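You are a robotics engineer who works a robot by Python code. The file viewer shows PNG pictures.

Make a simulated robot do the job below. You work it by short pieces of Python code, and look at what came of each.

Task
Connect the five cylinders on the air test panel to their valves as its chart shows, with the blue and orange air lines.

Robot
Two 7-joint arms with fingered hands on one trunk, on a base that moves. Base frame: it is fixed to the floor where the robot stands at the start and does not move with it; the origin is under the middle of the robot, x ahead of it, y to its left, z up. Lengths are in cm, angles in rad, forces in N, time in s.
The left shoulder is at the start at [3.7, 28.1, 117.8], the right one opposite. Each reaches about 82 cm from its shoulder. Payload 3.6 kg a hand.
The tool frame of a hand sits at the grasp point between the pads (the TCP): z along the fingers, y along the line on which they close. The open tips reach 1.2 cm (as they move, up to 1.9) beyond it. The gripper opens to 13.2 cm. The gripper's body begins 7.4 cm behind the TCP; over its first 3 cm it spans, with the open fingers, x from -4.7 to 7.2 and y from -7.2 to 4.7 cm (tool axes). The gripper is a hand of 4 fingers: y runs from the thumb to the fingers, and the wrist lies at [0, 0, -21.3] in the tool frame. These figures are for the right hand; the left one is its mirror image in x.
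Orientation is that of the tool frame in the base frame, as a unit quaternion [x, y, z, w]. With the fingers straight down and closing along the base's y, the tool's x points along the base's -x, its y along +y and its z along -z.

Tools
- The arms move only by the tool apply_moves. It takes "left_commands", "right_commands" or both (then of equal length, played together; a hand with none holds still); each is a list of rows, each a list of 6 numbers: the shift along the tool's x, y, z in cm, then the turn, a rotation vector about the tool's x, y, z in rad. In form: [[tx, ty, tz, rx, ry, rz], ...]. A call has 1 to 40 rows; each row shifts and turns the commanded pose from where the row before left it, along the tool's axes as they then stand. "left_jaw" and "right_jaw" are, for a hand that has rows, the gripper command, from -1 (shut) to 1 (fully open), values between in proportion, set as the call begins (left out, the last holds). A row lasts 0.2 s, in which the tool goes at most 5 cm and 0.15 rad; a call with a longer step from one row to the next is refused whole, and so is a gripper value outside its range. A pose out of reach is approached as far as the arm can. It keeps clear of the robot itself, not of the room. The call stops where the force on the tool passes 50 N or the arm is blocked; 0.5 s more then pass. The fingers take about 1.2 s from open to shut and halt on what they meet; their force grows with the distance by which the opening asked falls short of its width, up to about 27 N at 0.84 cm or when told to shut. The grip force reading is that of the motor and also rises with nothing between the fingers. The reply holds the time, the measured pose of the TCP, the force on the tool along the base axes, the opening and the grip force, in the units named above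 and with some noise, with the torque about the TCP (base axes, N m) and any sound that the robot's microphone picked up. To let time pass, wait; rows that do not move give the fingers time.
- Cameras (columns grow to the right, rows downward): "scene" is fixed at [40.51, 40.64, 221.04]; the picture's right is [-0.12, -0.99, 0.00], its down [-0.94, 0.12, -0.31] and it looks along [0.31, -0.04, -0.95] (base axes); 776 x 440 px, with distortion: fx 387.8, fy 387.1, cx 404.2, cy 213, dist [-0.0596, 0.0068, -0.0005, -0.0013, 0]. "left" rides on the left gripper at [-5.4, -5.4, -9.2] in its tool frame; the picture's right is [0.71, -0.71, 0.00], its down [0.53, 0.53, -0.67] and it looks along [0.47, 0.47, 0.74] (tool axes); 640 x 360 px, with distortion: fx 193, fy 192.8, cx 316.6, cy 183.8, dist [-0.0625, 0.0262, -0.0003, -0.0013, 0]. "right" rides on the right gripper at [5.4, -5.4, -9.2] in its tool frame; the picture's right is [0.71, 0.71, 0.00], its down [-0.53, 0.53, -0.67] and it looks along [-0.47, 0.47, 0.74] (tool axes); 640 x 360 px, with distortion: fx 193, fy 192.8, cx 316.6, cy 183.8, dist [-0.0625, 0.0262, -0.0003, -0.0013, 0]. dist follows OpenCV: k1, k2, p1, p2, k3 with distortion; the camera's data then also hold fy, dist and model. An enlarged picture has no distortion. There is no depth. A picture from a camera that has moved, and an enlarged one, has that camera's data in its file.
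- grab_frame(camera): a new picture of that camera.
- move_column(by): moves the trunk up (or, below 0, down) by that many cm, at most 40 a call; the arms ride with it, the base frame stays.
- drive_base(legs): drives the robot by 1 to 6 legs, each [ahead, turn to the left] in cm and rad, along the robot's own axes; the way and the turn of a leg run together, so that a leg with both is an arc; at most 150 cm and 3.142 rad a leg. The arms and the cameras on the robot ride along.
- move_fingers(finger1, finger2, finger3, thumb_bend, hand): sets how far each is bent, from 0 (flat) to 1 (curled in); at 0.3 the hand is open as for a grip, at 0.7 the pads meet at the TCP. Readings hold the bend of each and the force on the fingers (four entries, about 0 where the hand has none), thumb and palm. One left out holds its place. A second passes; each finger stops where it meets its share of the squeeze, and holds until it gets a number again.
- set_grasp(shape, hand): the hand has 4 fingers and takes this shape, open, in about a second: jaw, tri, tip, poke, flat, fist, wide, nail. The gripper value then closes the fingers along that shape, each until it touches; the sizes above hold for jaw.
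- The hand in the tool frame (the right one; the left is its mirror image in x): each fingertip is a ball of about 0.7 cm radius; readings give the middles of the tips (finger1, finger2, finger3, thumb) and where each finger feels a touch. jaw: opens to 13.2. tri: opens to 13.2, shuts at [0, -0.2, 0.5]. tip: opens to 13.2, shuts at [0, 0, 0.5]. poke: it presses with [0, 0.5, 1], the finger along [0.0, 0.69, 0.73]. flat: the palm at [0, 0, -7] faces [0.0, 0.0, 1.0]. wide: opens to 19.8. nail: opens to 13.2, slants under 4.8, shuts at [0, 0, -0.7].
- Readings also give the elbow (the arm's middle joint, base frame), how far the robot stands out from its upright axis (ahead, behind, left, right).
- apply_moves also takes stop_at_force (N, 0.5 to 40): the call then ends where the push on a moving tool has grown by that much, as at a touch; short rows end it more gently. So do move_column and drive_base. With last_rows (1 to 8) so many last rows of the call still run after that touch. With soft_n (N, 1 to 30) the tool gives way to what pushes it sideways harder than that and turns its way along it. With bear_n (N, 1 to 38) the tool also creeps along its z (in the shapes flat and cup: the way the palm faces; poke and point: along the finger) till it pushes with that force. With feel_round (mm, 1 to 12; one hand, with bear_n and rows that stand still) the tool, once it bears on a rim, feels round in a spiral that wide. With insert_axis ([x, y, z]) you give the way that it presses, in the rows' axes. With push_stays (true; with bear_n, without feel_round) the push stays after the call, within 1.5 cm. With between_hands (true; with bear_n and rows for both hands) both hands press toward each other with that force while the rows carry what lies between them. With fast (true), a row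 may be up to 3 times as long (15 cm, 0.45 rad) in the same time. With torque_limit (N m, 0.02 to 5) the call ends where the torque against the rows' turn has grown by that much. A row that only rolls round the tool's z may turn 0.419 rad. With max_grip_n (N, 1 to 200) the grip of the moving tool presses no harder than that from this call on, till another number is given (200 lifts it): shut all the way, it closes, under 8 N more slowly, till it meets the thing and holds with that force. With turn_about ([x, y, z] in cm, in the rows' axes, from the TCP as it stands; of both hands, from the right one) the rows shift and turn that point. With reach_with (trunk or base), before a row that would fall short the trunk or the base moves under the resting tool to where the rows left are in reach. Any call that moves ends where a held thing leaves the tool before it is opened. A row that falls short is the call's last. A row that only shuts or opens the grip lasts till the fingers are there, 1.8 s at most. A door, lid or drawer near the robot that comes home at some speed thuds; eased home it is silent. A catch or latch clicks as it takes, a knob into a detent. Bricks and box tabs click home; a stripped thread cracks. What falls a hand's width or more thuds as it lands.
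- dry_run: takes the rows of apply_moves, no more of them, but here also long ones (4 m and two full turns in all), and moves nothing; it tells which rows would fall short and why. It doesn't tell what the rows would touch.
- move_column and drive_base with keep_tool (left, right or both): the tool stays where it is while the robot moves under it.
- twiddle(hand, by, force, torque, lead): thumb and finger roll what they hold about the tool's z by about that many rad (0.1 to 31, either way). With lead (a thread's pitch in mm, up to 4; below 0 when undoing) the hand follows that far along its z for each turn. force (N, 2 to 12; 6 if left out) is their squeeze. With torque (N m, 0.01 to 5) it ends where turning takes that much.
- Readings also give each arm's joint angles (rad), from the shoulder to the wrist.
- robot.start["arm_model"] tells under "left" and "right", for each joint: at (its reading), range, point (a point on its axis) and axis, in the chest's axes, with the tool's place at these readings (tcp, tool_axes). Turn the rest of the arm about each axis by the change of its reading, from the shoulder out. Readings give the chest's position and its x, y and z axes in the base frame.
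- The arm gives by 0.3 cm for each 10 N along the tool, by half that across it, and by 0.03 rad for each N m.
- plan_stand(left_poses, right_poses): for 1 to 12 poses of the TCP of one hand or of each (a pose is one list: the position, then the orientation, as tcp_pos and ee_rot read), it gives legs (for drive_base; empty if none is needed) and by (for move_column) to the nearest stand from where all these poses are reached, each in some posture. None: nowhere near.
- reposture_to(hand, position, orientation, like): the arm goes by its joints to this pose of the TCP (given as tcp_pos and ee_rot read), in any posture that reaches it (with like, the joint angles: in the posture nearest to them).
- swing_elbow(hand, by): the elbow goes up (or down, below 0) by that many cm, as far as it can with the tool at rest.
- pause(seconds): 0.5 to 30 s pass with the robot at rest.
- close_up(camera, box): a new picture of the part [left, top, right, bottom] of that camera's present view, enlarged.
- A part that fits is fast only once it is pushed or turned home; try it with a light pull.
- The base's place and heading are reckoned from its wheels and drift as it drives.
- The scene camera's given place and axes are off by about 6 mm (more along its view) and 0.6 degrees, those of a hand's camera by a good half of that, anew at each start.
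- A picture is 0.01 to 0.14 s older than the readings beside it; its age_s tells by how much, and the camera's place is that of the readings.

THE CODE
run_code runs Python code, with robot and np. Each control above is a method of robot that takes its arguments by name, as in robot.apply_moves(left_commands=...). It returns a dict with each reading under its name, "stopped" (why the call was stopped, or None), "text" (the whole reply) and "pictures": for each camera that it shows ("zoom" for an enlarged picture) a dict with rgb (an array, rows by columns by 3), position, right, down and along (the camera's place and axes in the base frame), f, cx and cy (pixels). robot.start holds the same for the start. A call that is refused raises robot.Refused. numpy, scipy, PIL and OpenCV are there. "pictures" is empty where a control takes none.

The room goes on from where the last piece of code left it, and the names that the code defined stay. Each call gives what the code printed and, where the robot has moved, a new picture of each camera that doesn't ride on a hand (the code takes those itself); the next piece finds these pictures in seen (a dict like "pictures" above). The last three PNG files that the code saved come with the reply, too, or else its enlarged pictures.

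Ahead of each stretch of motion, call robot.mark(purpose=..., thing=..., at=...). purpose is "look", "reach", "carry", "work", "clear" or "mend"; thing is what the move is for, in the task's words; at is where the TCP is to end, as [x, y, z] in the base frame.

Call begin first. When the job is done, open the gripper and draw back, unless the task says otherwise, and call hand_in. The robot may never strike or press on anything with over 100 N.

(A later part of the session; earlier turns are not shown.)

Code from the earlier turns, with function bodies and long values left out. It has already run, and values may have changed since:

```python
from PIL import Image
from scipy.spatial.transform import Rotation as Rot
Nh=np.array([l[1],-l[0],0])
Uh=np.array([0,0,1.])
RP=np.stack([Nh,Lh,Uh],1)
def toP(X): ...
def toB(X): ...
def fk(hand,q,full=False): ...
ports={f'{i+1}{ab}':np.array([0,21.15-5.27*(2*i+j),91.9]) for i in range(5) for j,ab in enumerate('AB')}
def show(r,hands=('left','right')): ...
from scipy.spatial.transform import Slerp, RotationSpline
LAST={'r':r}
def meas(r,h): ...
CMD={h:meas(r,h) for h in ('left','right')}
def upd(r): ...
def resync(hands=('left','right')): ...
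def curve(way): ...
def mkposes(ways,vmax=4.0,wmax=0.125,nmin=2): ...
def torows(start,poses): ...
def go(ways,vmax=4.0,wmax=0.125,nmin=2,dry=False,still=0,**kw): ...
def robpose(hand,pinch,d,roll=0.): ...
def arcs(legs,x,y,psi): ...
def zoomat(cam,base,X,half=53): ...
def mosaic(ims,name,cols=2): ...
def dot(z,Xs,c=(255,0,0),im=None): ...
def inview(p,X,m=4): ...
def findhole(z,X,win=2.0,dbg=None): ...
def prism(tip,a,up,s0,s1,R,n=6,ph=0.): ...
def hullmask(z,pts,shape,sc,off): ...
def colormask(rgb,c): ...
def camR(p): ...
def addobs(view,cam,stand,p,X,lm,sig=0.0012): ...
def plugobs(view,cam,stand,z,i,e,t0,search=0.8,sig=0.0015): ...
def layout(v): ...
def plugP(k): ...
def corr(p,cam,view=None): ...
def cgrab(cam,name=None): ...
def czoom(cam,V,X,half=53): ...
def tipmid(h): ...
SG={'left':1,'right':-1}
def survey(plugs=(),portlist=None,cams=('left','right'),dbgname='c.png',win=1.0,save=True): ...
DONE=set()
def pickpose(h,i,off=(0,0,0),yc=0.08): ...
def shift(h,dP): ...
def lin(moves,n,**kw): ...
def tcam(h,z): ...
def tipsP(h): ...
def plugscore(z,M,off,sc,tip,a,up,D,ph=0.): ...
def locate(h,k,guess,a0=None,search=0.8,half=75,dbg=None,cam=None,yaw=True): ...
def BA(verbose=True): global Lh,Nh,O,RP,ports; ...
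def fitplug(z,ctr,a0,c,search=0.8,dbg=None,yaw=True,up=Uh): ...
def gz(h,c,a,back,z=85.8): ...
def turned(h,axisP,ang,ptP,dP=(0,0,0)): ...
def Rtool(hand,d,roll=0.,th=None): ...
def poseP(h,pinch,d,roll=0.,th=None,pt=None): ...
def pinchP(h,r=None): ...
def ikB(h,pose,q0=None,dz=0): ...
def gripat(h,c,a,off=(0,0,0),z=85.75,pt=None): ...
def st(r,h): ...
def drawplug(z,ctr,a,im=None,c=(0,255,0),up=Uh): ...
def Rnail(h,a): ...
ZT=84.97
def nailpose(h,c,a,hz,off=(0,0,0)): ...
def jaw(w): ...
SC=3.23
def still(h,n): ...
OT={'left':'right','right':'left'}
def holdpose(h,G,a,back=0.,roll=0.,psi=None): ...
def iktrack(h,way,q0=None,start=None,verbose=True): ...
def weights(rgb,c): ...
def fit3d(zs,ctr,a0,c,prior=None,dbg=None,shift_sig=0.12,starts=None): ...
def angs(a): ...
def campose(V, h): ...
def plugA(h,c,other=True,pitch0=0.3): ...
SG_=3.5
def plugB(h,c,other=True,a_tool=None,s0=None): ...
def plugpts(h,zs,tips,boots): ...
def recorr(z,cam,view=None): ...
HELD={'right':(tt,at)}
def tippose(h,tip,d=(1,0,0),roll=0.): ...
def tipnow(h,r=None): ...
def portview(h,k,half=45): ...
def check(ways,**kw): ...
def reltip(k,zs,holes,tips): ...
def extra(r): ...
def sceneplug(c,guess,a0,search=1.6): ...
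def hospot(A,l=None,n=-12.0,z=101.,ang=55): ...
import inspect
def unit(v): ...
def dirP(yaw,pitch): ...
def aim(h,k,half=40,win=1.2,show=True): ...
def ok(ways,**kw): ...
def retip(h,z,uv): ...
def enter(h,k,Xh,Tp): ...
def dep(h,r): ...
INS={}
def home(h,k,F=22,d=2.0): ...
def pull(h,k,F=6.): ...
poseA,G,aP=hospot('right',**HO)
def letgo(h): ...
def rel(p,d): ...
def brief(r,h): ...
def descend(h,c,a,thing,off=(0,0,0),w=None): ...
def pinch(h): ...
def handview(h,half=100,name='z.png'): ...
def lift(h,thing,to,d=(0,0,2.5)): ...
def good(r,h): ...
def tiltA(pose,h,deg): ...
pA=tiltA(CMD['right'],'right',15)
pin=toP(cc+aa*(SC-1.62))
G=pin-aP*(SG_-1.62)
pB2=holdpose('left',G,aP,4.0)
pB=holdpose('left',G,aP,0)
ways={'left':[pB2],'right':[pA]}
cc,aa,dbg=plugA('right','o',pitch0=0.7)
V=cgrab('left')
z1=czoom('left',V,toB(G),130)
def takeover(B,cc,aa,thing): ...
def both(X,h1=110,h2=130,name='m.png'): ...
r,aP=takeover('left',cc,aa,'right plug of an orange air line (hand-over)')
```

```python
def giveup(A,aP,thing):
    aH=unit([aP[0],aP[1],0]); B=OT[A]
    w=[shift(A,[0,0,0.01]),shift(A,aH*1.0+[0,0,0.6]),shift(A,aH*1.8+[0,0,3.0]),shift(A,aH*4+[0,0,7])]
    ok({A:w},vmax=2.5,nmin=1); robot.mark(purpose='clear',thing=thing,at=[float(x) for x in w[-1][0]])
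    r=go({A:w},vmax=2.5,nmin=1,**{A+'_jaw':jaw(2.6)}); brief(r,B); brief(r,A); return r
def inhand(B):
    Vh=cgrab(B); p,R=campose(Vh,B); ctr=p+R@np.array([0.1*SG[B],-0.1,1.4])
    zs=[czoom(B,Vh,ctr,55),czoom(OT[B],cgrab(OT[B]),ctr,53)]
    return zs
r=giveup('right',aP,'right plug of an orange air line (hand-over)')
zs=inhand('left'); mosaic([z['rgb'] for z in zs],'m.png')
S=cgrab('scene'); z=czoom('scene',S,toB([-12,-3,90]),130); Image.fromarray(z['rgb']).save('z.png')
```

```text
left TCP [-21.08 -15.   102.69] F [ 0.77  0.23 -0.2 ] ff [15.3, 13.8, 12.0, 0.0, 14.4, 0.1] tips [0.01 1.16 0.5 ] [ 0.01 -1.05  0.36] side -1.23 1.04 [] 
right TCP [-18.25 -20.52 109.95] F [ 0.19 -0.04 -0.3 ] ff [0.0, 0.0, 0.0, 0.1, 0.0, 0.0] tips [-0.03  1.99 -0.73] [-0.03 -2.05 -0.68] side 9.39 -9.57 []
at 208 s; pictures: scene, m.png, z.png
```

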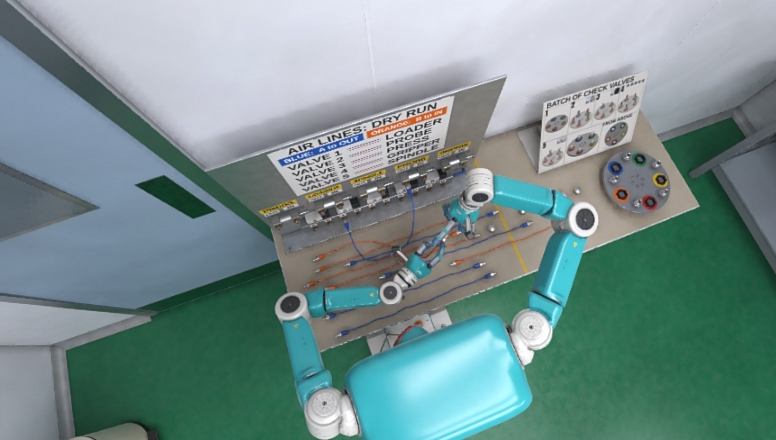

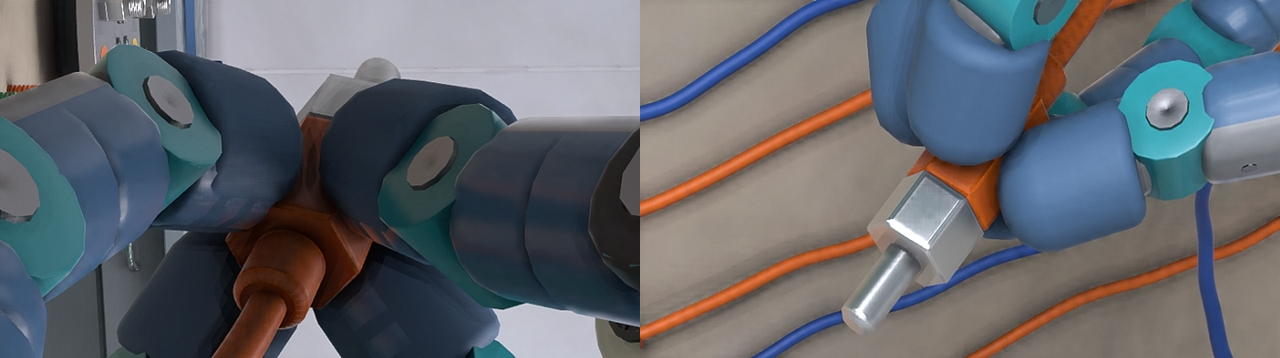

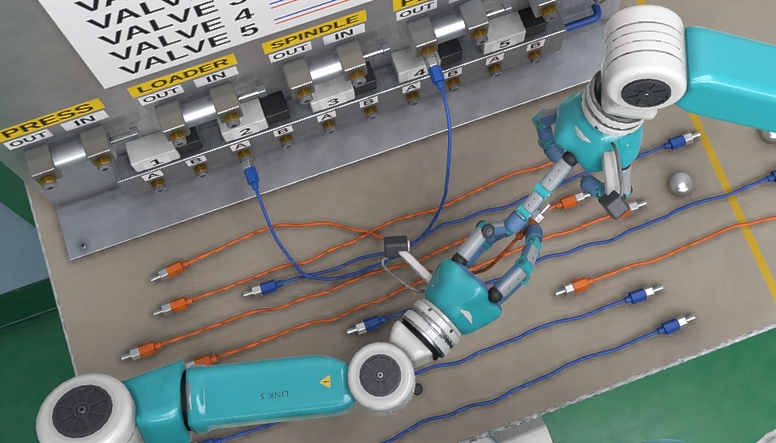

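```python
def sethold(B,zs,tips,boots):
    HELD[B]=plugpts(B,zs,tips,boots); p,R=meas(LAST['r'],B); tt,at=HELD[B]
    return [drawplug(z,p+R@(tt-at*SC),R@at) for z in zs]
ims=sethold('left',zs,[(376,80),(220,317)],[(270,298),None]); mosaic(ims,'m.png')
PORT='2B'
def yawd(deg,pitch=0): return dirP(deg,pitch)
wl=[tippose('left',[-14,-5,101],yawd(-40,5)),tippose('left',ports[PORT]+[-7,-0.5,2.5],yawd(-8,0)),tippose('left',ports[PORT]+[-2,0,0])]
print(check({'left':wl+[tippose('left',ports[PORT]+[2.4,0,0])]})); iktrack('left',wl)
```

```text
tip [-19.39 -18.51 103.75] yaw/pitch [-66.09  16.81] tool tip [ 0.7  -0.68  3.75] a [ 0.22 -0.18  0.96] shift [0.04 0.01 0.01] res 0.1
every row is in reach
left err 0.00 min|q6| 0.82 [ 1.08  0.57 -1.39  2.29 -0.23 -1.25 -0.91] elbow [-26.62  38.54 104.79]
left err 0.00 min|q6| 1.34 [ 0.96  0.46 -1.35  2.09 -0.3  -1.66 -0.84] elbow [-28.45  36.31 100.2 ]
left err 0.00 min|q6| 1.62 [ 0.96  0.37 -1.32  1.83 -0.31 -1.62 -0.79] elbow [-28.18  33.46  99.6 ]
at 208 s; pictures: scene, m.png
```

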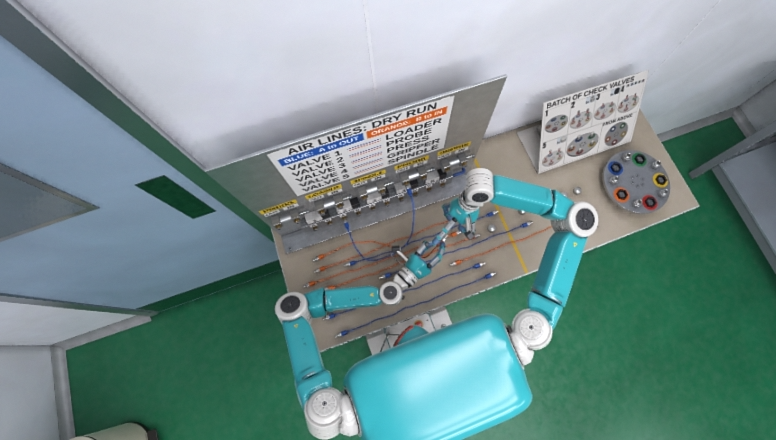

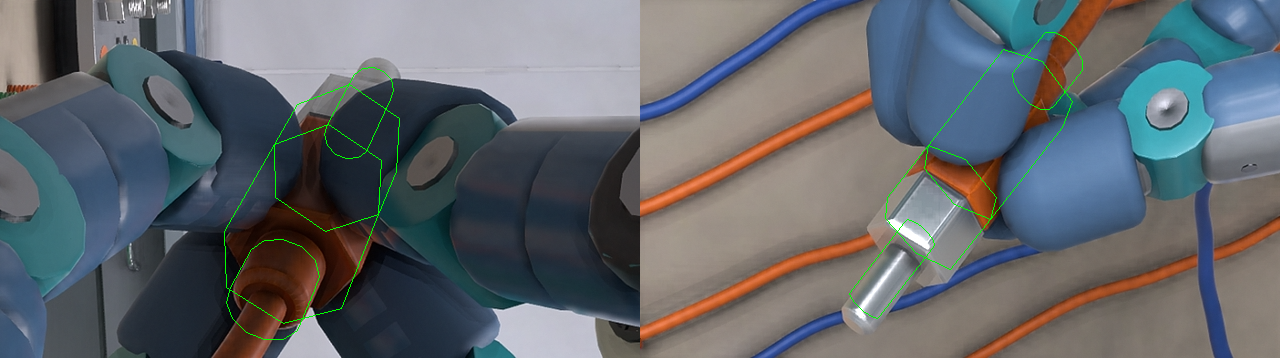

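```python
robot.mark(purpose='carry',thing='orange air line plug to valve port 2B',at=[float(x) for x in wl[-1][0]])
r=go({'left':wl},vmax=3.0); brief(r,'left')
Xh,Tp,z,im,d=aim('left',PORT)
S=cgrab('scene'); zz=czoom('scene',S,toB([-12,-3,90]),130)
mosaic([im,cgrab('left')['rgb']],'m.png'); Image.fromarray(zz['rgb']).save('z.png')
```

```text
left TCP [-5.99  5.26 92.19] F [-0.52  0.84 -0.1 ] ff [16.6, 13.7, 12.6, 0.0, 14.9, 0.1] tips [0.01 1.16 0.5 ] [ 0.01 -1.05  0.36] side -1.04 0.99 [] 
hole - nominal [-0.    0.15  0.11] score 0.98 rad 0.33 tip - hole [-2.06 -0.03 -0.02] axis [-0.03  0.19]
at 211 s; pictures: scene, m.png, z.png
```

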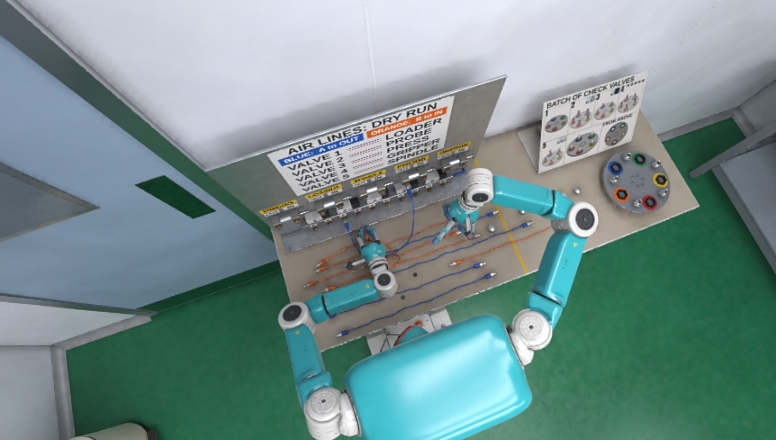

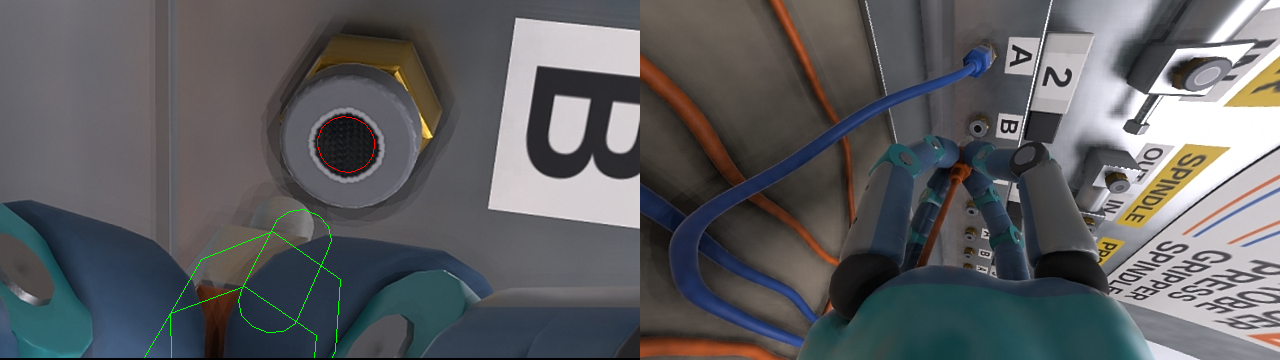

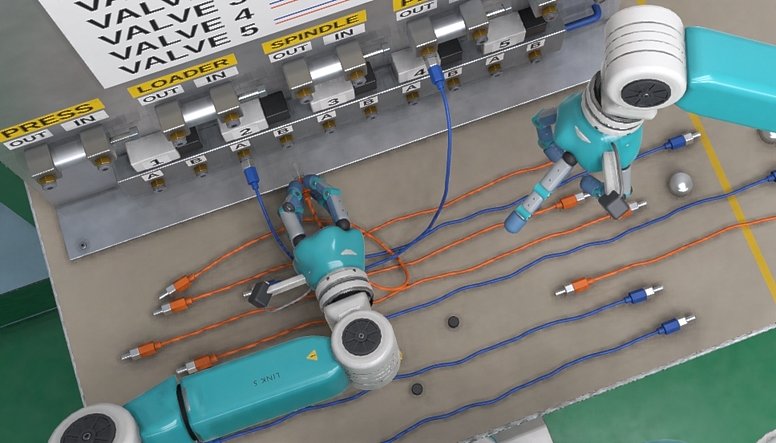

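```python
def enter(h,k,Xh,Tp):
    d=Xh-Tp; p,R=CMD[h]; tt,at=HELD[h]; Q=Rot.align_vectors([Nh],[R@at])[0].as_matrix(); tip=p+R@tt; R2=Q@R
    def at_(dn): return (tip+RP@(d+[dn,0,0])-R2@tt,R2)
    robot.mark(purpose='work',thing='push the air line plug into '+k.replace('_',' '),at=[float(x) for x in at_(1.35)[0]])
    INS['off']=np.zeros(3); INS['X']=Xh
    r=go({h:[at_(-0.9),at_(-0.4)]},vmax=0.7,wmax=0.05); dep(h,r)
    r=lin({h:[0.9,0,0]},3,stop_at_force=6); return dep(h,r),r
def portzoom(h,k,half=40): 
    V=cgrab(h); return czoom(h,V,toB(ports[k]-[0.7,0,0]),half)
Tp=retip('left',z,(286,223))
T,r=enter('left',PORT,Xh,Tp); z1=portzoom('left',PORT); ims=[z1['rgb']]
if not r['stopped'] and T[0]>0.25 and abs((np.array(r['left_contact_force'])@RP)[0])<3:
    snap,T=home('left',PORT,d=2.1)
    if snap: T,F=pull('left',PORT)
    ims.append(portzoom('left',PORT)['rgb'])
mosaic(ims,'m.png')
```

```text
tip moved by [ 0.02  0.11 -0.17]
tip-mouth [-0.32  0.12 -0.19] F [ 0.44 -0.31  0.2 ] stop None []
tip-mouth [ 0.38 -0.07 -0.16] F [-2.7   0.31  1.8 ] stop None []
tip-mouth [ 1.46 -0.07 -0.16] F [-21.76   2.65   0.5 ] stop None ['heard: snap']
tip-mouth [ 1.23 -0.02 -0.  ] F [ 9.71 -1.93 -0.2 ] stop None []
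at 216 s; pictures: scene, m.png
```

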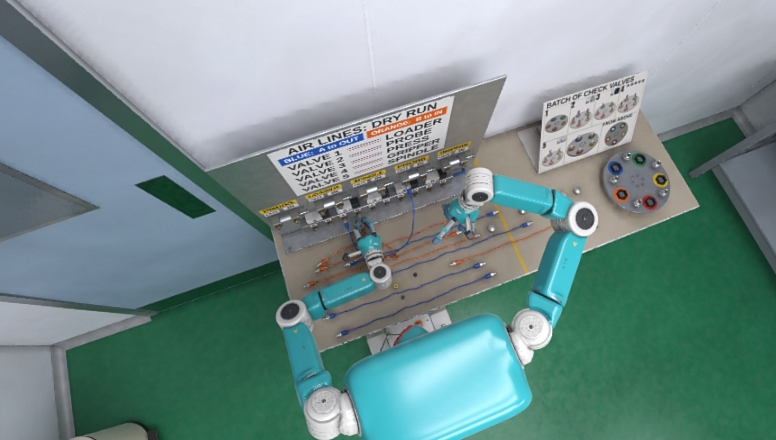

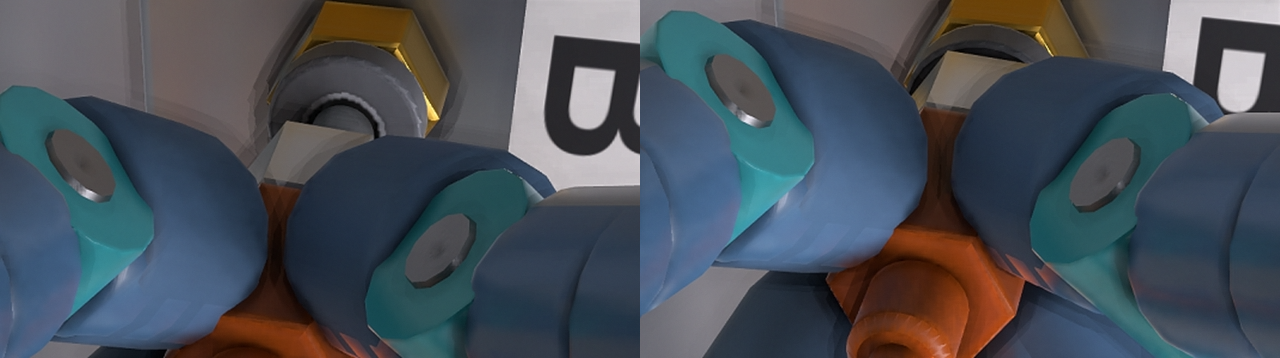

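```python
DONE.add('2B')
src=inspect.getsource(pull).replace('*0.07','*0.063'); exec(src)
S=cgrab('scene'); zz=czoom('scene',S,toB([-12,20,86]),64); Image.fromarray(zz['rgb']).save('z.png')
c_,a_,ims=sceneplug('o',[-9,22.5,85.64],[-0.4,0.9,0],search=1.2)
c3,a3,ims3=sceneplug('o',[-12,24,85.64],[0,1,0],search=0.5)
mosaic([ims[1],ims3[1]],'m.png')
```

```text
scene fit [-9.8  22.51 85.64] [-0.25  0.95  0.  ] 0.98
scene fit [-12.04  23.59  85.64] [-0.02  1.    0.  ] 0.97
at 216 s; pictures: z.png, m.png
```

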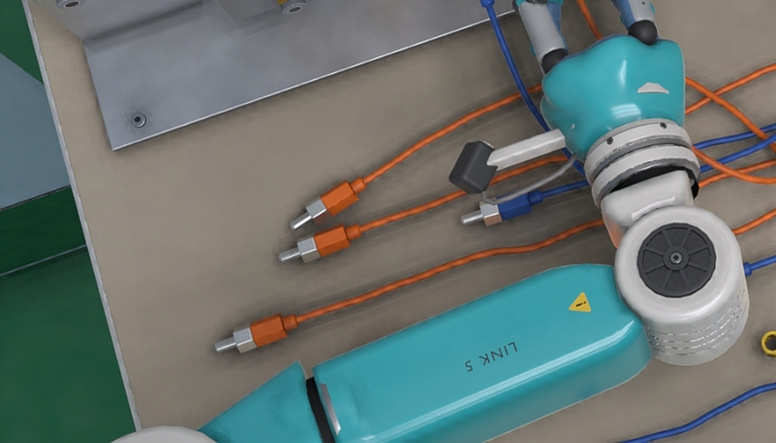

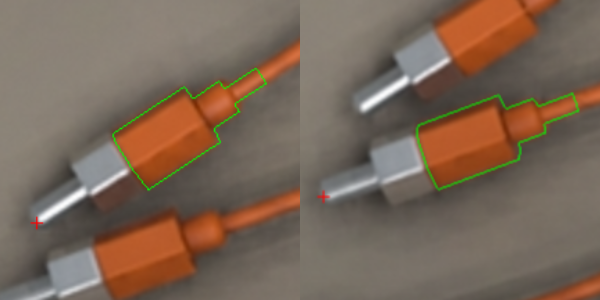

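```python
h='left'; base=shift(h,[0.5,0,0])
Rn=RP@Rnail(h,[0,1,0]); print('angle to nail pose',Rot.from_matrix(Rn@base[1].T).magnitude())
sl=Slerp([0,1],Rot.from_matrix([base[1],Rn]))
wl=[rel(base,[-2.6,0,1.4]),(toB([-10,8,100]),sl(0.2).as_matrix()),(toB([-13,19,101]),sl(0.75).as_matrix()),(toB([-13,23,99]),Rn)]
iktrack(h,wl); print(check({h:wl}))
print(LAST['r']['left_joint angles'])
```

```text
angle to nail pose 2.534117289372115
left err 0.00 min|q6| 1.59 [ 0.99  0.39 -1.34  1.84 -0.33 -1.59 -0.78] elbow [-27.76  34.11 100.43]
left err 0.02 min|q6| 1.69 [ 0.82  0.14 -0.95  1.98 -0.46 -2.01 -0.91] elbow [-31.18  28.12  95.43]
left err 6.34 min|q6| 2.01 [ 0.61 -0.4  -0.08  1.99 -0.91 -2.01 -0.76] elbow [-38.94  15.13  93.23]
left err 10.04 min|q6| 2.01 [ 0.81 -0.4   0.42  1.82 -0.74 -2.01 -0.4 ] elbow [-34.78  15.29  96.35]
every row is in reach
[0.993, 0.386, -1.332, 1.744, -0.328, -1.508, -0.754]
at 216 s; pictures: scene
```

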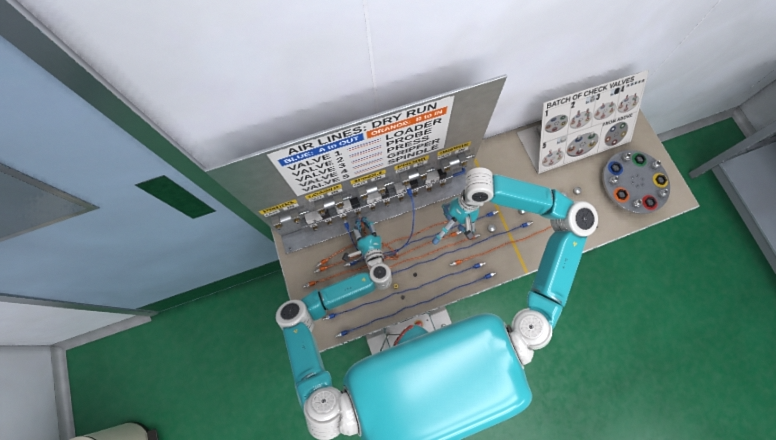

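```python
QN=np.array([1.35,0.95,-1.15,1.8,1.55,-1.6,1.1]); QW=np.array([1.34,0.67,-1.48,2.39,-0.13,-0.86,-0.81]); QI=np.array([1.1,0.3,-1.35,1.8,-0.25,-1.6,-0.75])
def fkB(h,q):
    r=LAST['r']; C=np.array(r['chest position']); A=np.array(r['chest axes']).T; p,R=fk(h,q); return (C+A@p,A@R)
def qnow(h): return np.array(LAST['r'][h+'_joint angles'])
def jrots(h,R0,R1,q0,q1,ts):
    """orientations between R0 and R1 along the joint-space line"""
    F0=fkB(h,q0)[1]; F1=fkB(h,q1)[1]; e0=Rot.from_matrix(R0@F0.T).as_rotvec(); e1=Rot.from_matrix(R1@F1.T).as_rotvec()
    return [Rot.from_rotvec(e0*(1-t)+e1*t).as_matrix()@fkB(h,q0+(q1-q0)*t)[1] for t in ts]
pH=nailpose(h,[-9.8,22.5,85.64],[-0.1,1,0],3.5)
q1,e,m,j=ikB(h,pH,q0=QN); print(q1,e,m)
q0=qnow(h); ts=[0.25,0.5,0.75]
for t in ts:
    p,R=fkB(h,q0+(q1-q0)*t); print(t,toP(p),'z',R[:,2]@RP,'x',R[:,0]@RP)
Rs=jrots(h,base[1],pH[1],q0,q1,[0.15,0.45,0.75,1.0])
wl=[rel(base,[-2.6,0,1.4]),(toB([-9,7,99]),Rs[0]),(toB([-13,13,101]),Rs[1]),(toB([-14,19,101]),Rs[2]),(toB([-13,23,99]),Rs[3])]
iktrack(h,wl); print(check({h:wl}))
```

```text
[ 1.37  0.93 -1.45  1.67  1.54 -1.32  1.11] 0.0009198977342764517 0.6894798180629151
0.25 [-1.67 11.71 87.3 ] z [ 0.83  0.1  -0.55] x [ 0.55 -0.32  0.77]
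0.5 [-3.09 17.83 84.78] z [ 0.58  0.18 -0.79] x [0.75 0.26 0.61]
0.75 [-6.29 22.16 85.17] z [ 0.28  0.16 -0.95] x [0.51 0.81 0.29]
left err 0.00 min|q6| 1.59 [ 0.99  0.39 -1.34  1.84 -0.33 -1.59 -0.78] elbow [-27.76  34.11 100.43]
left err 0.00 min|q6| 1.67 [ 0.97  0.37 -1.08  2.07 -0.1  -1.85 -0.78] elbow [-27.73  33.75 100.37]
left err 0.18 min|q6| 1.92 [ 0.53 -0.4  -0.32  2.14 -0.74 -2.01 -1.37] elbow [-40.83  14.91  92.22]
left err 6.76 min|q6| 2.01 [ 0.54 -0.4  -0.08  2.12 -0.74 -2.01 -0.81] elbow [-40.32  15.47  92.19]
left err 10.04 min|q6| 2.01 [ 0.81 -0.4   0.42  1.82 -0.74 -2.01 -0.3 ] elbow [-34.8   15.29  96.34]
every row is in reach
at 216 s; pictures: scene
```

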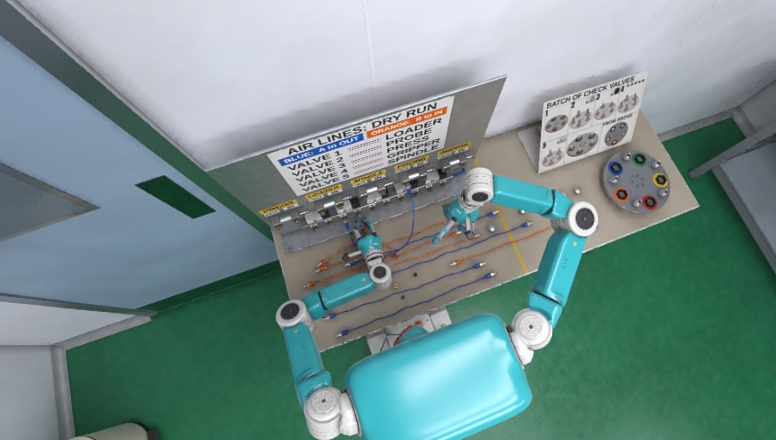

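```python
Rs=jrots(h,base[1],pH[1],q0,q1,[0.1,0.35,0.7,1.0])
wl=[rel(base,[-2.6,0,1.4]),(toB([-8.5,8,98.5]),Rs[0]),(toB([-11.5,17,99]),Rs[1]),(toB([-12.5,22,98]),Rs[2]),(toB([-12.5,23.5,96]),Rs[3])]
iktrack(h,wl); ok({h:wl})
robot.mark(purpose='clear',thing='orange air line plug in 2B',at=[float(x) for x in wl[2][0]])
def letgo(h): return lin({h:[0.5,0,0]},3,**{h+'_jaw':jaw(3.8)})
r=letgo(h); brief(r,h)
r=go({h:wl[:3]},vmax=3.0); brief(r,h); print(qnow(h),toP(np.array(r['left_elbow'])))
```

```text
left err 0.00 min|q6| 1.59 [ 0.99  0.39 -1.34  1.84 -0.33 -1.59 -0.78] elbow [-27.76  34.11 100.43]
left err 0.00 min|q6| 1.65 [ 0.97  0.44 -1.15  2.09 -0.15 -1.79 -0.8 ] elbow [-27.8   35.74 100.95]
left err 0.03 min|q6| 1.83 [ 0.89  0.58 -0.85  2.27  0.28 -2.01 -0.45] elbow [-29.32  40.64 101.35]
left err 0.02 min|q6| 2.01 [ 1.04  0.76 -0.78  2.08  0.97 -2.01  0.48] elbow [-28.06  44.34 107.81]
left err 0.00 min|q6| 2.00 [ 0.97  0.73 -0.62  1.81  1.24 -2.    1.11] elbow [-28.91  44.54 106.04]
left TCP [-2.86  5.36 92.3 ] F [ 0.15 -0.24 -0.7 ] ff [0.1, 0.0, 0.0, 0.0, 0.0, 0.0] tips [0.09 2.3  0.5 ] [-0.04 -2.53  0.53] side -2.44 2.32 [] 
left TCP [-11.53  16.99  98.99] F [-0.67 -0.26  0.5 ] ff [0.1, 0.0, 0.0, 0.0, 0.0, 0.0] tips [0.09 2.63 0.5 ] [ 0.06 -2.6   0.44] side -2.64 2.48 [] 
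[ 0.91  0.59 -0.86  2.27  0.3  -2.01 -0.43] [-29.12  40.61 101.89]
at 219 s; pictures: scene
```

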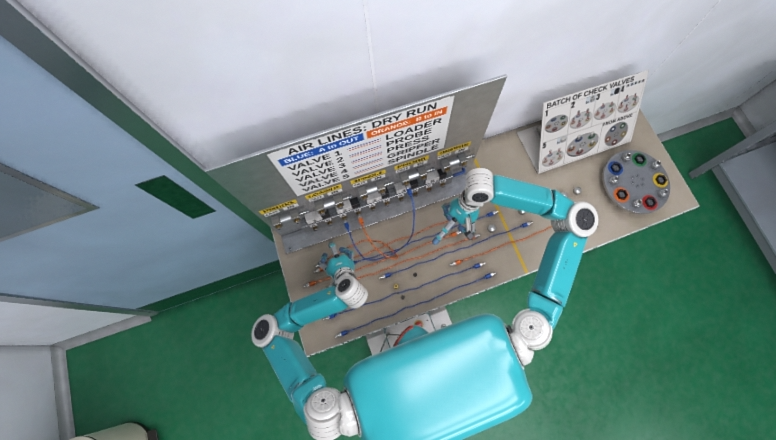

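```python
def repost(h,pose,like):
    q1,e,m,j=ikB(h,pose,q0=like)
    r=upd(robot.reposture_to(hand=h,position=[float(x) for x in pose[0]],orientation=[float(x) for x in Rot.from_matrix(pose[1]).as_quat()],like=[float(x) for x in q1]))
    CMD[h]=pose; mm=meas(r,h); print(h,'reposture err',np.linalg.norm(mm[0]-pose[0]).round(2),qnow(h),'elbow',toP(np.array(r[h+'_elbow'])),r['stopped'])
    if r['stopped'] or np.linalg.norm(mm[0]-pose[0])>0.6: CMD[h]=mm
    return r
def shape(h,s):
    r=upd(robot.set_grasp(shape=s,hand=h)); brief(r,h); return r
robot.mark(purpose='reach',thing='left plug of the orange air line in 2B',at=[float(x) for x in pH[0]])
r=repost('left',(toB([-12,23.5,95]),Rs[3]),q1)
r=shape('left','nail')
S=cgrab('scene'); zz=czoom('scene',S,toB([-12,-3,90]),130); Image.fromarray(zz['rgb']).save('z.png')
V=cgrab('left','l.png')
```

```text
left reposture err 0.13 [ 1.55  1.02 -1.51  1.8   1.69 -1.35  1.17] elbow [-28.2   46.87 122.39] None
left TCP [-12.04  23.41  95.02] F [0.58 0.28 0.1 ] ff [0.0, 0.0, 0.1, 0.1, 0.1, 0.0] tips [-0.01  7.07  0.6 ] [-0.01 -7.35  0.57] side -9.3 9.28 []
at 223 s; pictures: scene, z.png, l.png
```

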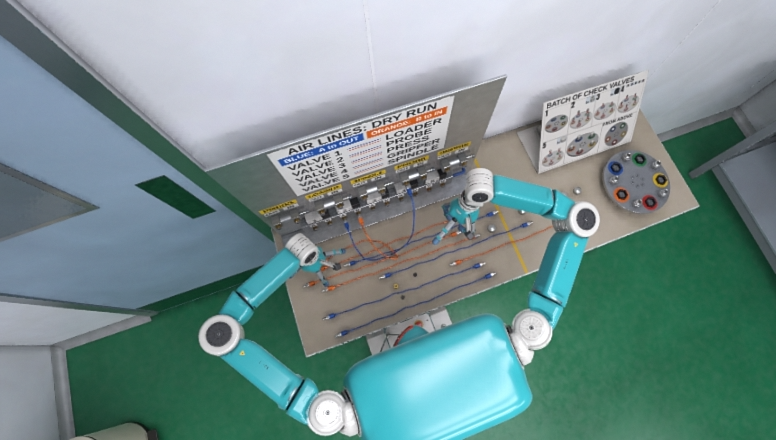

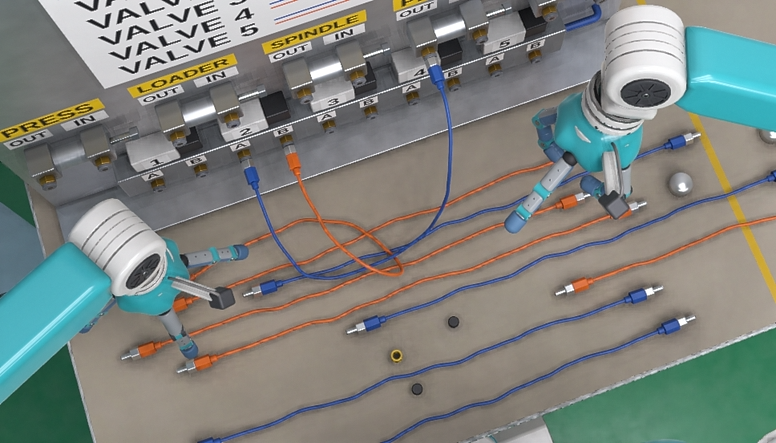

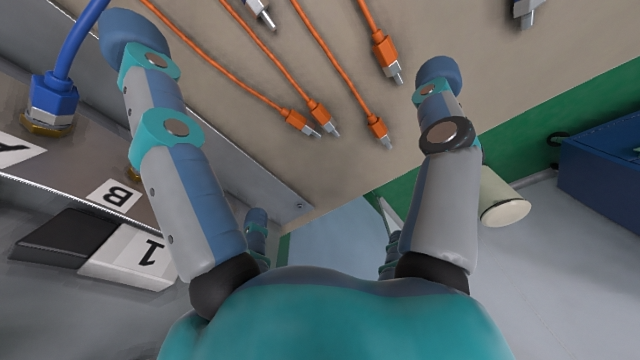

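```python
dbg=[]
res=locate('left',2,[-9.8,22.5,85.64],a0=[-0.25,0.95,0],search=0.5,dbg=dbg,half=53); print(res)
res3=locate('left',3,[-12.04,23.6,85.64],search=0.5,dbg=dbg,half=53); print(res3)
V=cgrab('left'); z=czoom('left',V,toB([-11,23.5,85.6]),53); im=drawplug(z,toB(res[0]),RP@res[1]); im=drawplug(z,toB(res3[0]),RP@res3[1],im); Image.fromarray(im).save('z.png')
HOL=dict(l=16,n=-20,z=103,ang=65)
poseA,G,aP=hospot('left',**HOL); poseA=tiltA(poseA,'left',15); pW=holdpose('right',G,aP,9)
q0=qnow('right'); q1,e,m,j=ikB('right',pW,q0=QW); print(q0,q1,e,m)
Rs=jrots('right',CMD['right'][1],pW[1],q0,q1,[0.33,0.66,1]); p0=toP(CMD['right'][0]); p1=toP(pW[0])
wr=[(toB(p0+(p1-p0)*t+[-3*np.sin(np.pi*t),0,0]),R) for t,R in zip([0.33,0.66,1],Rs)]
iktrack('right',wr); print(check({'right':wr}))
```

```text
(array([-9.82, 22.66, 85.64]), array([-0.24,  0.95,  0.  ]), 0.98)
(array([-12.06,  23.73,  85.64]), array([-0.02,  1.  ,  0.  ]), 0.97)
[ 1.41  1.18 -0.91  1.91  2.01 -1.68  0.69] [ 0.98  0.71 -1.17  2.45  0.11 -0.8  -1.28] 0.0003261397149982305 0.0620940768279743
right err 0.00 min|q6| 1.53 [ 1.46  1.03 -0.89  2.37  1.58 -1.53  0.39] elbow [-28.27 -45.2  122.21]
right err 1.71 min|q6| 1.49 [ 0.9   0.28 -0.53  2.51  0.77 -2.01 -0.8 ] elbow [-28.11 -30.03  99.16]
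right err 2.09 min|q6| 1.41 [ 0.09 -0.27 -0.47  2.41  0.54 -1.41 -2.83] elbow [-51.06 -17.51  86.82]
right hand would fall short: row 14, 15, 16, 17, 18, 19, 20, 21, 22, 23, 24, 25, 26, 27 (row 14: joint 4, 6 at its end (1 is at the shoulder); short by 1.0 cm and 0.122 rad; another posture of the arm reaches the last pose; with reach_with the robot looks for a place from which the rows are in reach)
at 223 s; pictures: scene, z.png
```

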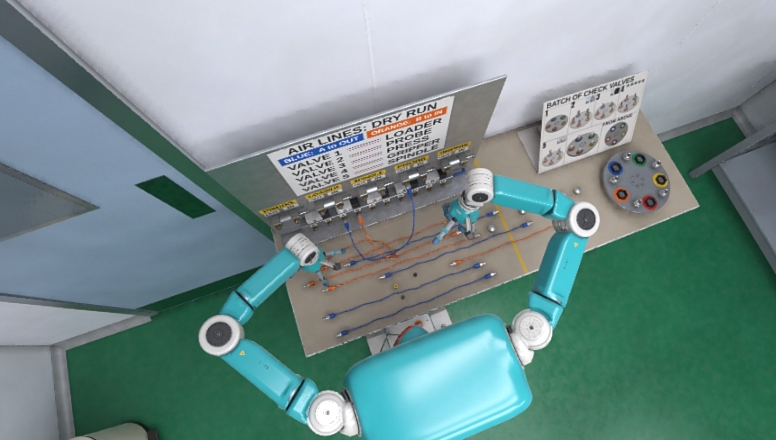

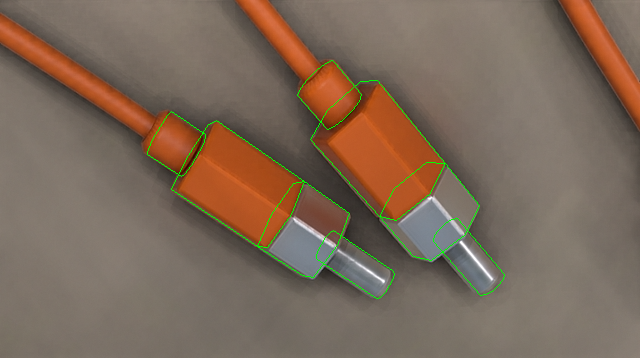

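```python
h='left'; Rn=RP@Rnail(h,[-0.05,1,0])
def P(n,l,hz): return (toB([n,l,ZT+hz]),Rn)
robot.mark(purpose='reach',thing='left plug of the orange air line in 2B',at=[float(x) for x in P(-7.5,23.7,0.45)[0]])
w=[P(-9.6,23.9,4),P(-9.35,23.9,1.7)]; ok({h:w})
r=go({h:w},vmax=1.5,left_jaw=jaw(2.3)); brief(r,h)
z1=handview(h,name=None)
Image.fromarray(z1['rgb']).save('z.png')
dbg=[]; print(locate('left',2,res[0],a0=res[1],search=0.4,dbg=dbg))
```

```text
left TCP [-9.32 23.91 86.52] F [ 0.19 -0.04  0.2 ] ff [0.1, 0.1, 0.0, 0.0, 0.1, 0.1] tips [ 0.04  1.87 -0.68] [-0.06 -2.45 -0.59] side -9.62 9.64 [] 
(array([-9.72, 22.75, 85.64]), array([-0.23,  0.95,  0.  ]), 0.99)
at 225 s; pictures: scene, z.png
```

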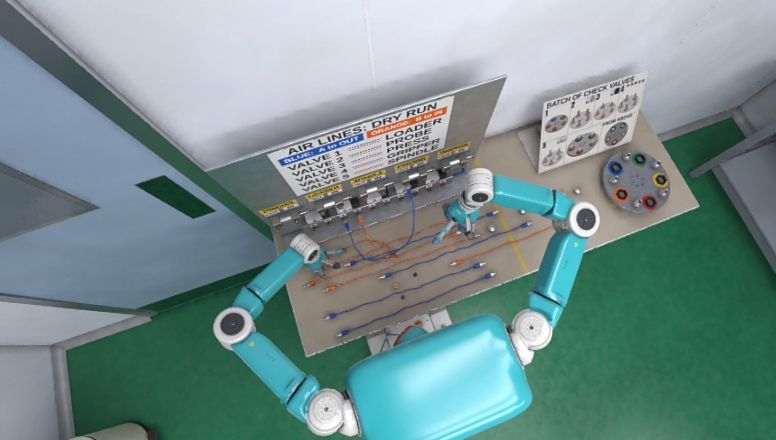

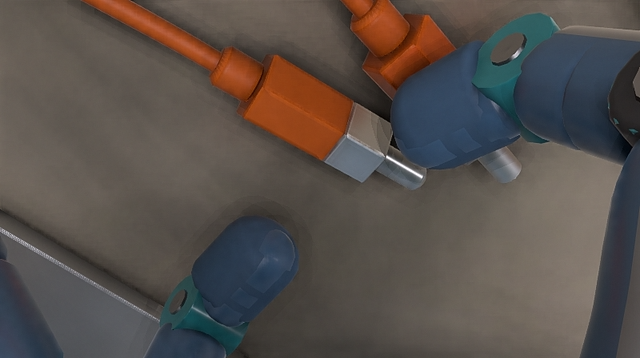

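```python
w=[P(-9.25,23.9,1.25),P(-8.7,23.88,0.98),P(-8.0,23.8,0.7),P(-7.5,23.75,0.5)]
r=go({h:w},vmax=0.45,stop_at_force=5); brief(r,h)
z1=handview(h)
dbg=[]; print(locate('left',2,[-8.3,22.5,85.64],a0=[0.05,1,0],search=0.8,dbg=dbg))
```

```text
!! left stopped stopped in row 7 (left hand): the force on the tool changed by as much as was asked; the commanded pose now lies on the row's line, as far along as the tool got err 1.051591001197679 0.0028319805959521873
left TCP [-8.42 23.87 85.97] F [0.09 0.39 3.3 ] ff [0.0, 0.1, 0.0, 0.0, 3.2, 0.1] tips [ 0.    1.78 -0.72] [ 0.   -1.87 -0.74] side -9.5 9.62 [] stopped in row 7 (left hand): the force on the tool changed by as much as was asked; the commanded pose now lies on the row's line, as far along as the tool got
(array([-8.69, 22.9 , 85.64]), array([-0.13,  0.99,  0.  ]), 0.98)
at 227 s; pictures: scene, z.png
```

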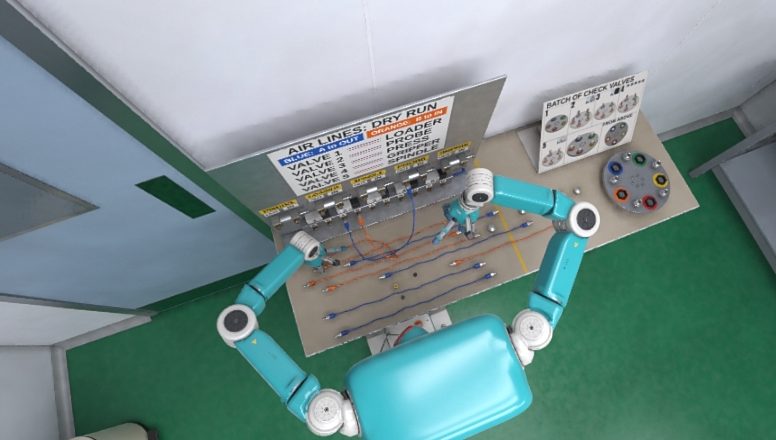

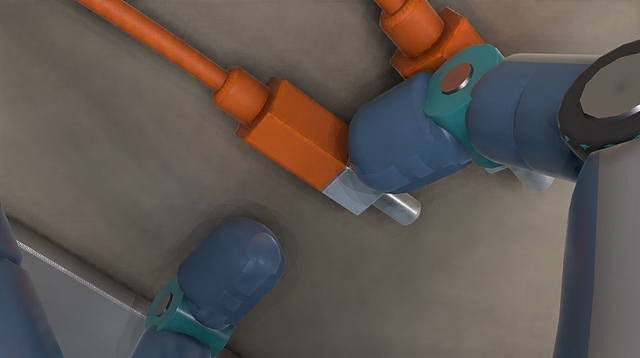

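```python
print(r['left_touch'])
print(locate('left',3,[-11.8,23.7,85.64],search=0.8,dbg=dbg))
w=[P(-8.35,23.9,1.25),P(-7.4,23.95,1.15),P(-6.8,24.0,0.9),P(-6.5,24.0,0.6)]
r=go({h:w},vmax=0.5,stop_at_force=5); brief(r,h); print(r['left_touch'])
z1=handview(h)
dbg=[]; res=locate('left',2,[-7.2,22.8,85.64],a0=[0.05,1,0],search=0.8,dbg=dbg); print(res)
print(locate('left',3,[-11.8,23.7,85.64],search=0.8,dbg=dbg))
```

```text
[None, None, None, [0.01, -2.99, -0.37]]
(array([-11.61,  22.84,  85.64]), array([0., 1., 0.]), 0.59)
left TCP [-6.5  23.88 85.5 ] F [ 0.61 -0.45  0.1 ] ff [0.0, 0.0, 0.0, 0.0, 0.4, 0.0] tips [ 0.    1.78 -0.72] [-0.03 -1.78 -0.57] side -9.5 9.62 [] 
[None, None, None, [0.02, -1.29, -0.3]]
(array([-7.14, 23.07, 85.64]), array([-0.01,  1.  ,  0.  ]), 0.96)
(array([-12.12,  23.83,  85.64]), array([-0.02,  1.  ,  0.  ]), 0.94)
at 228 s; pictures: scene, z.png
```

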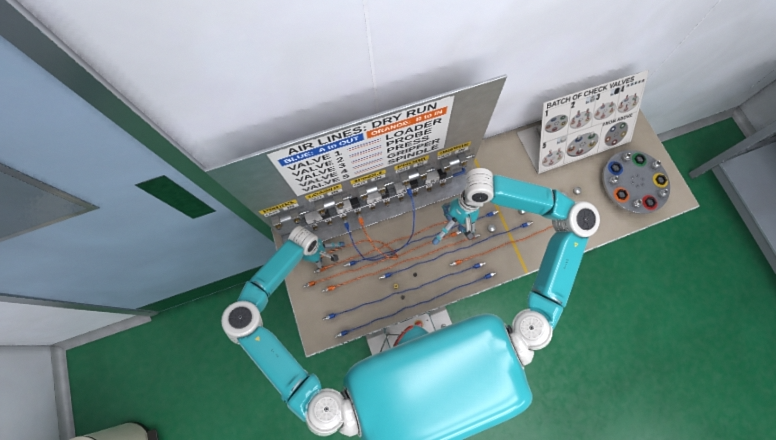

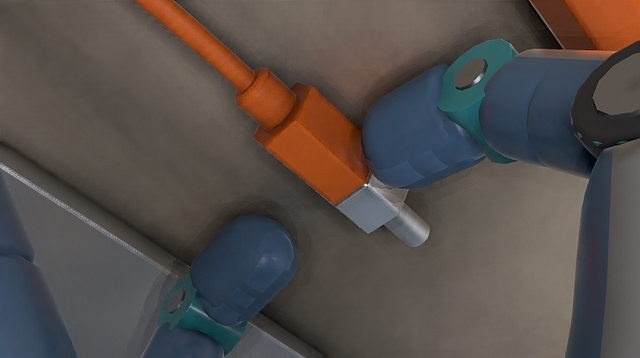

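```python
def pinch(h):
    r=upd(robot.apply_moves(**still(h,3),bear_n=3.5)); brief(r,h)
    r=upd(robot.apply_moves(**still(h,8),**{h+'_jaw':-1},max_grip_n=5,bear_n=3.5)); brief(r,h); print(r[h+'_touch']); resync([h]); return r
def good(r,h):
    t=np.array(r[h+'_fingertips']); f=r[h+'_finger forces']; return t[1,1]-t[3,1]>1.8 and f[1]>3.5 and f[4]>3.5
tgt=nailpose(h,res[0],res[1],0.3,off=(0.05,-0.05,0))
r=go({h:[tgt]},vmax=0.5); brief(r,h)
r=pinch(h); z1=handview(h,name=None); ims=[z1['rgb']]
if good(r,h):
    r=lift(h,'left plug of the orange air line in 2B',poseA); ims.append(handview(h,name=None)['rgb'])
mosaic(ims,'m.png')
```

```text
left TCP [-7.01 24.29 85.06] F [-0.7  -0.35  0.4 ] ff [0.0, 0.0, 0.0, 0.0, 0.1, 0.0] tips [ 0.    1.78 -0.72] [-0.03 -1.78 -0.57] side -9.5 9.62 [] 
left TCP [-7.01 24.26 84.96] F [-0.77  1.1   4.2 ] ff [0.0, 0.7, 0.0, 0.0, 3.1, 0.0] tips [ 0.    1.78 -0.72] [ 0.06 -1.85 -0.61] side -9.5 9.62 [] 
left TCP [-7.01 24.21 84.89] F [ 0.91 -0.93  5.1 ] ff [2.6, 0.0, 2.4, 0.0, 0.0, 0.0] tips [ 0.    0.62 -1.03] [-0.06 -0.7  -0.93] side -9.22 9.2 [] 
[[-9.16, -0.1, -0.01], None, [9.25, 0.0, -0.11], None]
at 232 s; pictures: scene, m.png
```

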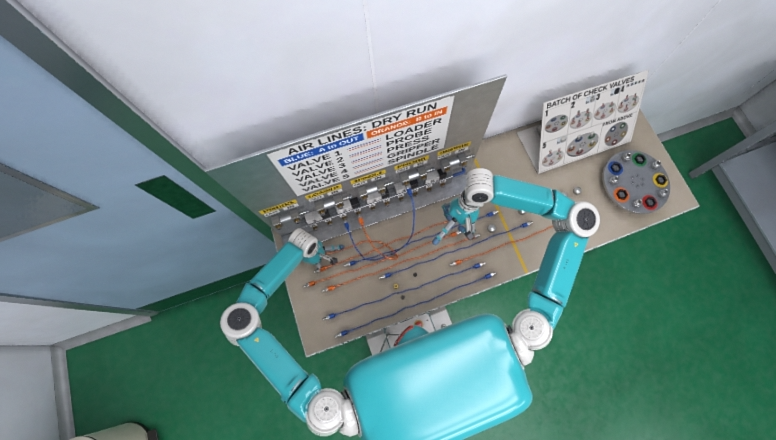

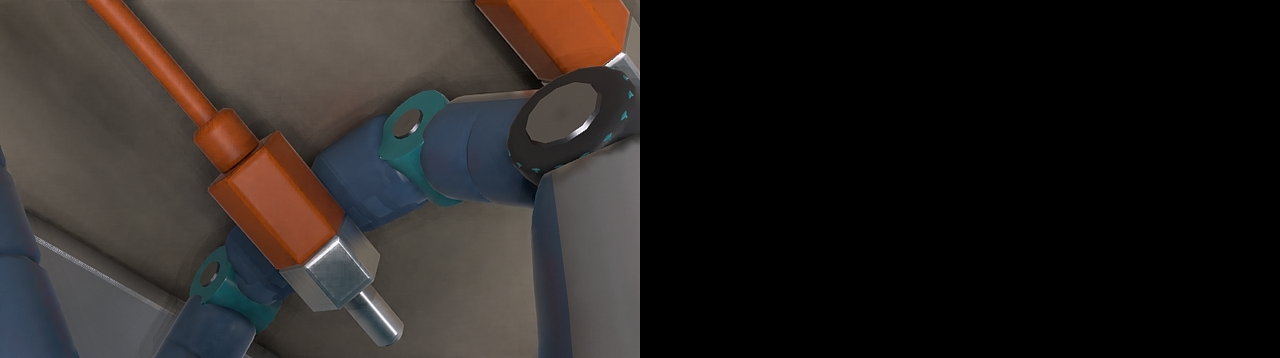

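```python
robot.mark(purpose='mend',thing='left plug of the orange air line in 2B (nails went under it)',at=[float(x) for x in shift(h,[0,0,0.35])[0]])
r=lin({h:[0,0,0.35]},4,left_jaw=jaw(2.3)); brief(r,h)
z1=handview(h); dbg=[]; res=locate('left',2,[-7.1,23,85.64],a0=[0.0,1,0],search=0.8,dbg=dbg); print(res)
```

```text
left TCP [-7.04 24.16 85.16] F [ 0.29 -0.07  0.5 ] ff [0.0, 0.0, 0.0, 0.1, 0.0, 0.1] tips [ 0.01  1.88 -0.58] [-0.05 -1.86 -0.79] side -9.63 9.39 [] 
(array([-7.06, 23.05, 85.64]), array([0.08, 1.  , 0.  ]), 0.99)
at 234 s; pictures: scene, z.png
```

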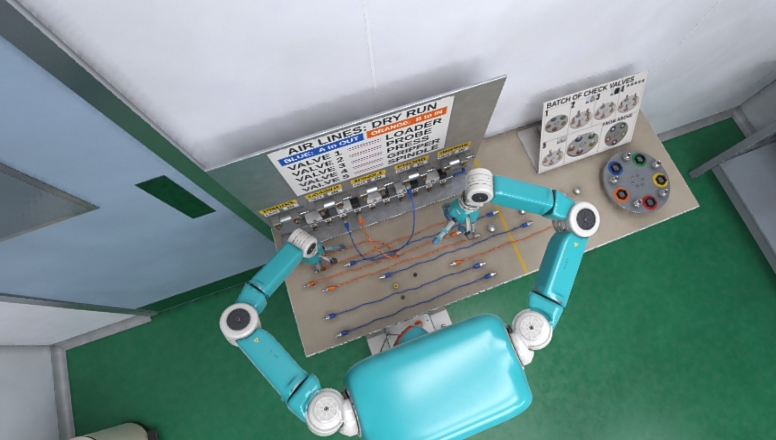

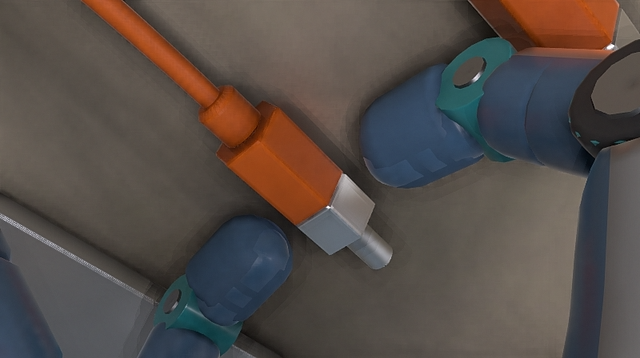

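```python
def pinch(h):
    r=upd(robot.apply_moves(**still(h,5),**{h+'_jaw':-1},max_grip_n=5)); brief(r,h); print(r[h+'_touch']); return r
r=pinch(h); z1=handview(h,name=None); ims=[z1['rgb']]
if good(r,h):
    r=lift(h,'left plug of the orange air line in 2B',poseA); ims.append(handview(h,name=None)['rgb'])
mosaic(ims,'m.png')
```

```text
left TCP [-7.05 24.19 85.25] F [-0.22  0.36  3.1 ] ff [1.5, 4.7, 1.6, 0.0, 4.7, 0.1] tips [-0.02  1.19 -0.52] [ 0.03 -1.13 -0.69] side -8.77 8.92 [] 
[[-8.81, -0.04, 0.27], [0.03, 0.72, -0.5], [8.9, -0.02, 0.21], [0.01, -0.8, -0.45]]
left TCP [-7.09 24.25 87.67] F [1.11 0.36 0.1 ] ff [0.0, 4.8, 0.0, 0.0, 5.0, 0.0] tips [ 0.05  1.1  -0.76] [ 0.03 -1.13 -0.69] side -8.24 8.5 [] 
[None, [0.01, 0.62, -0.32], None, [-0.12, -0.6, -0.19]]
at 237 s; pictures: scene, m.png
```

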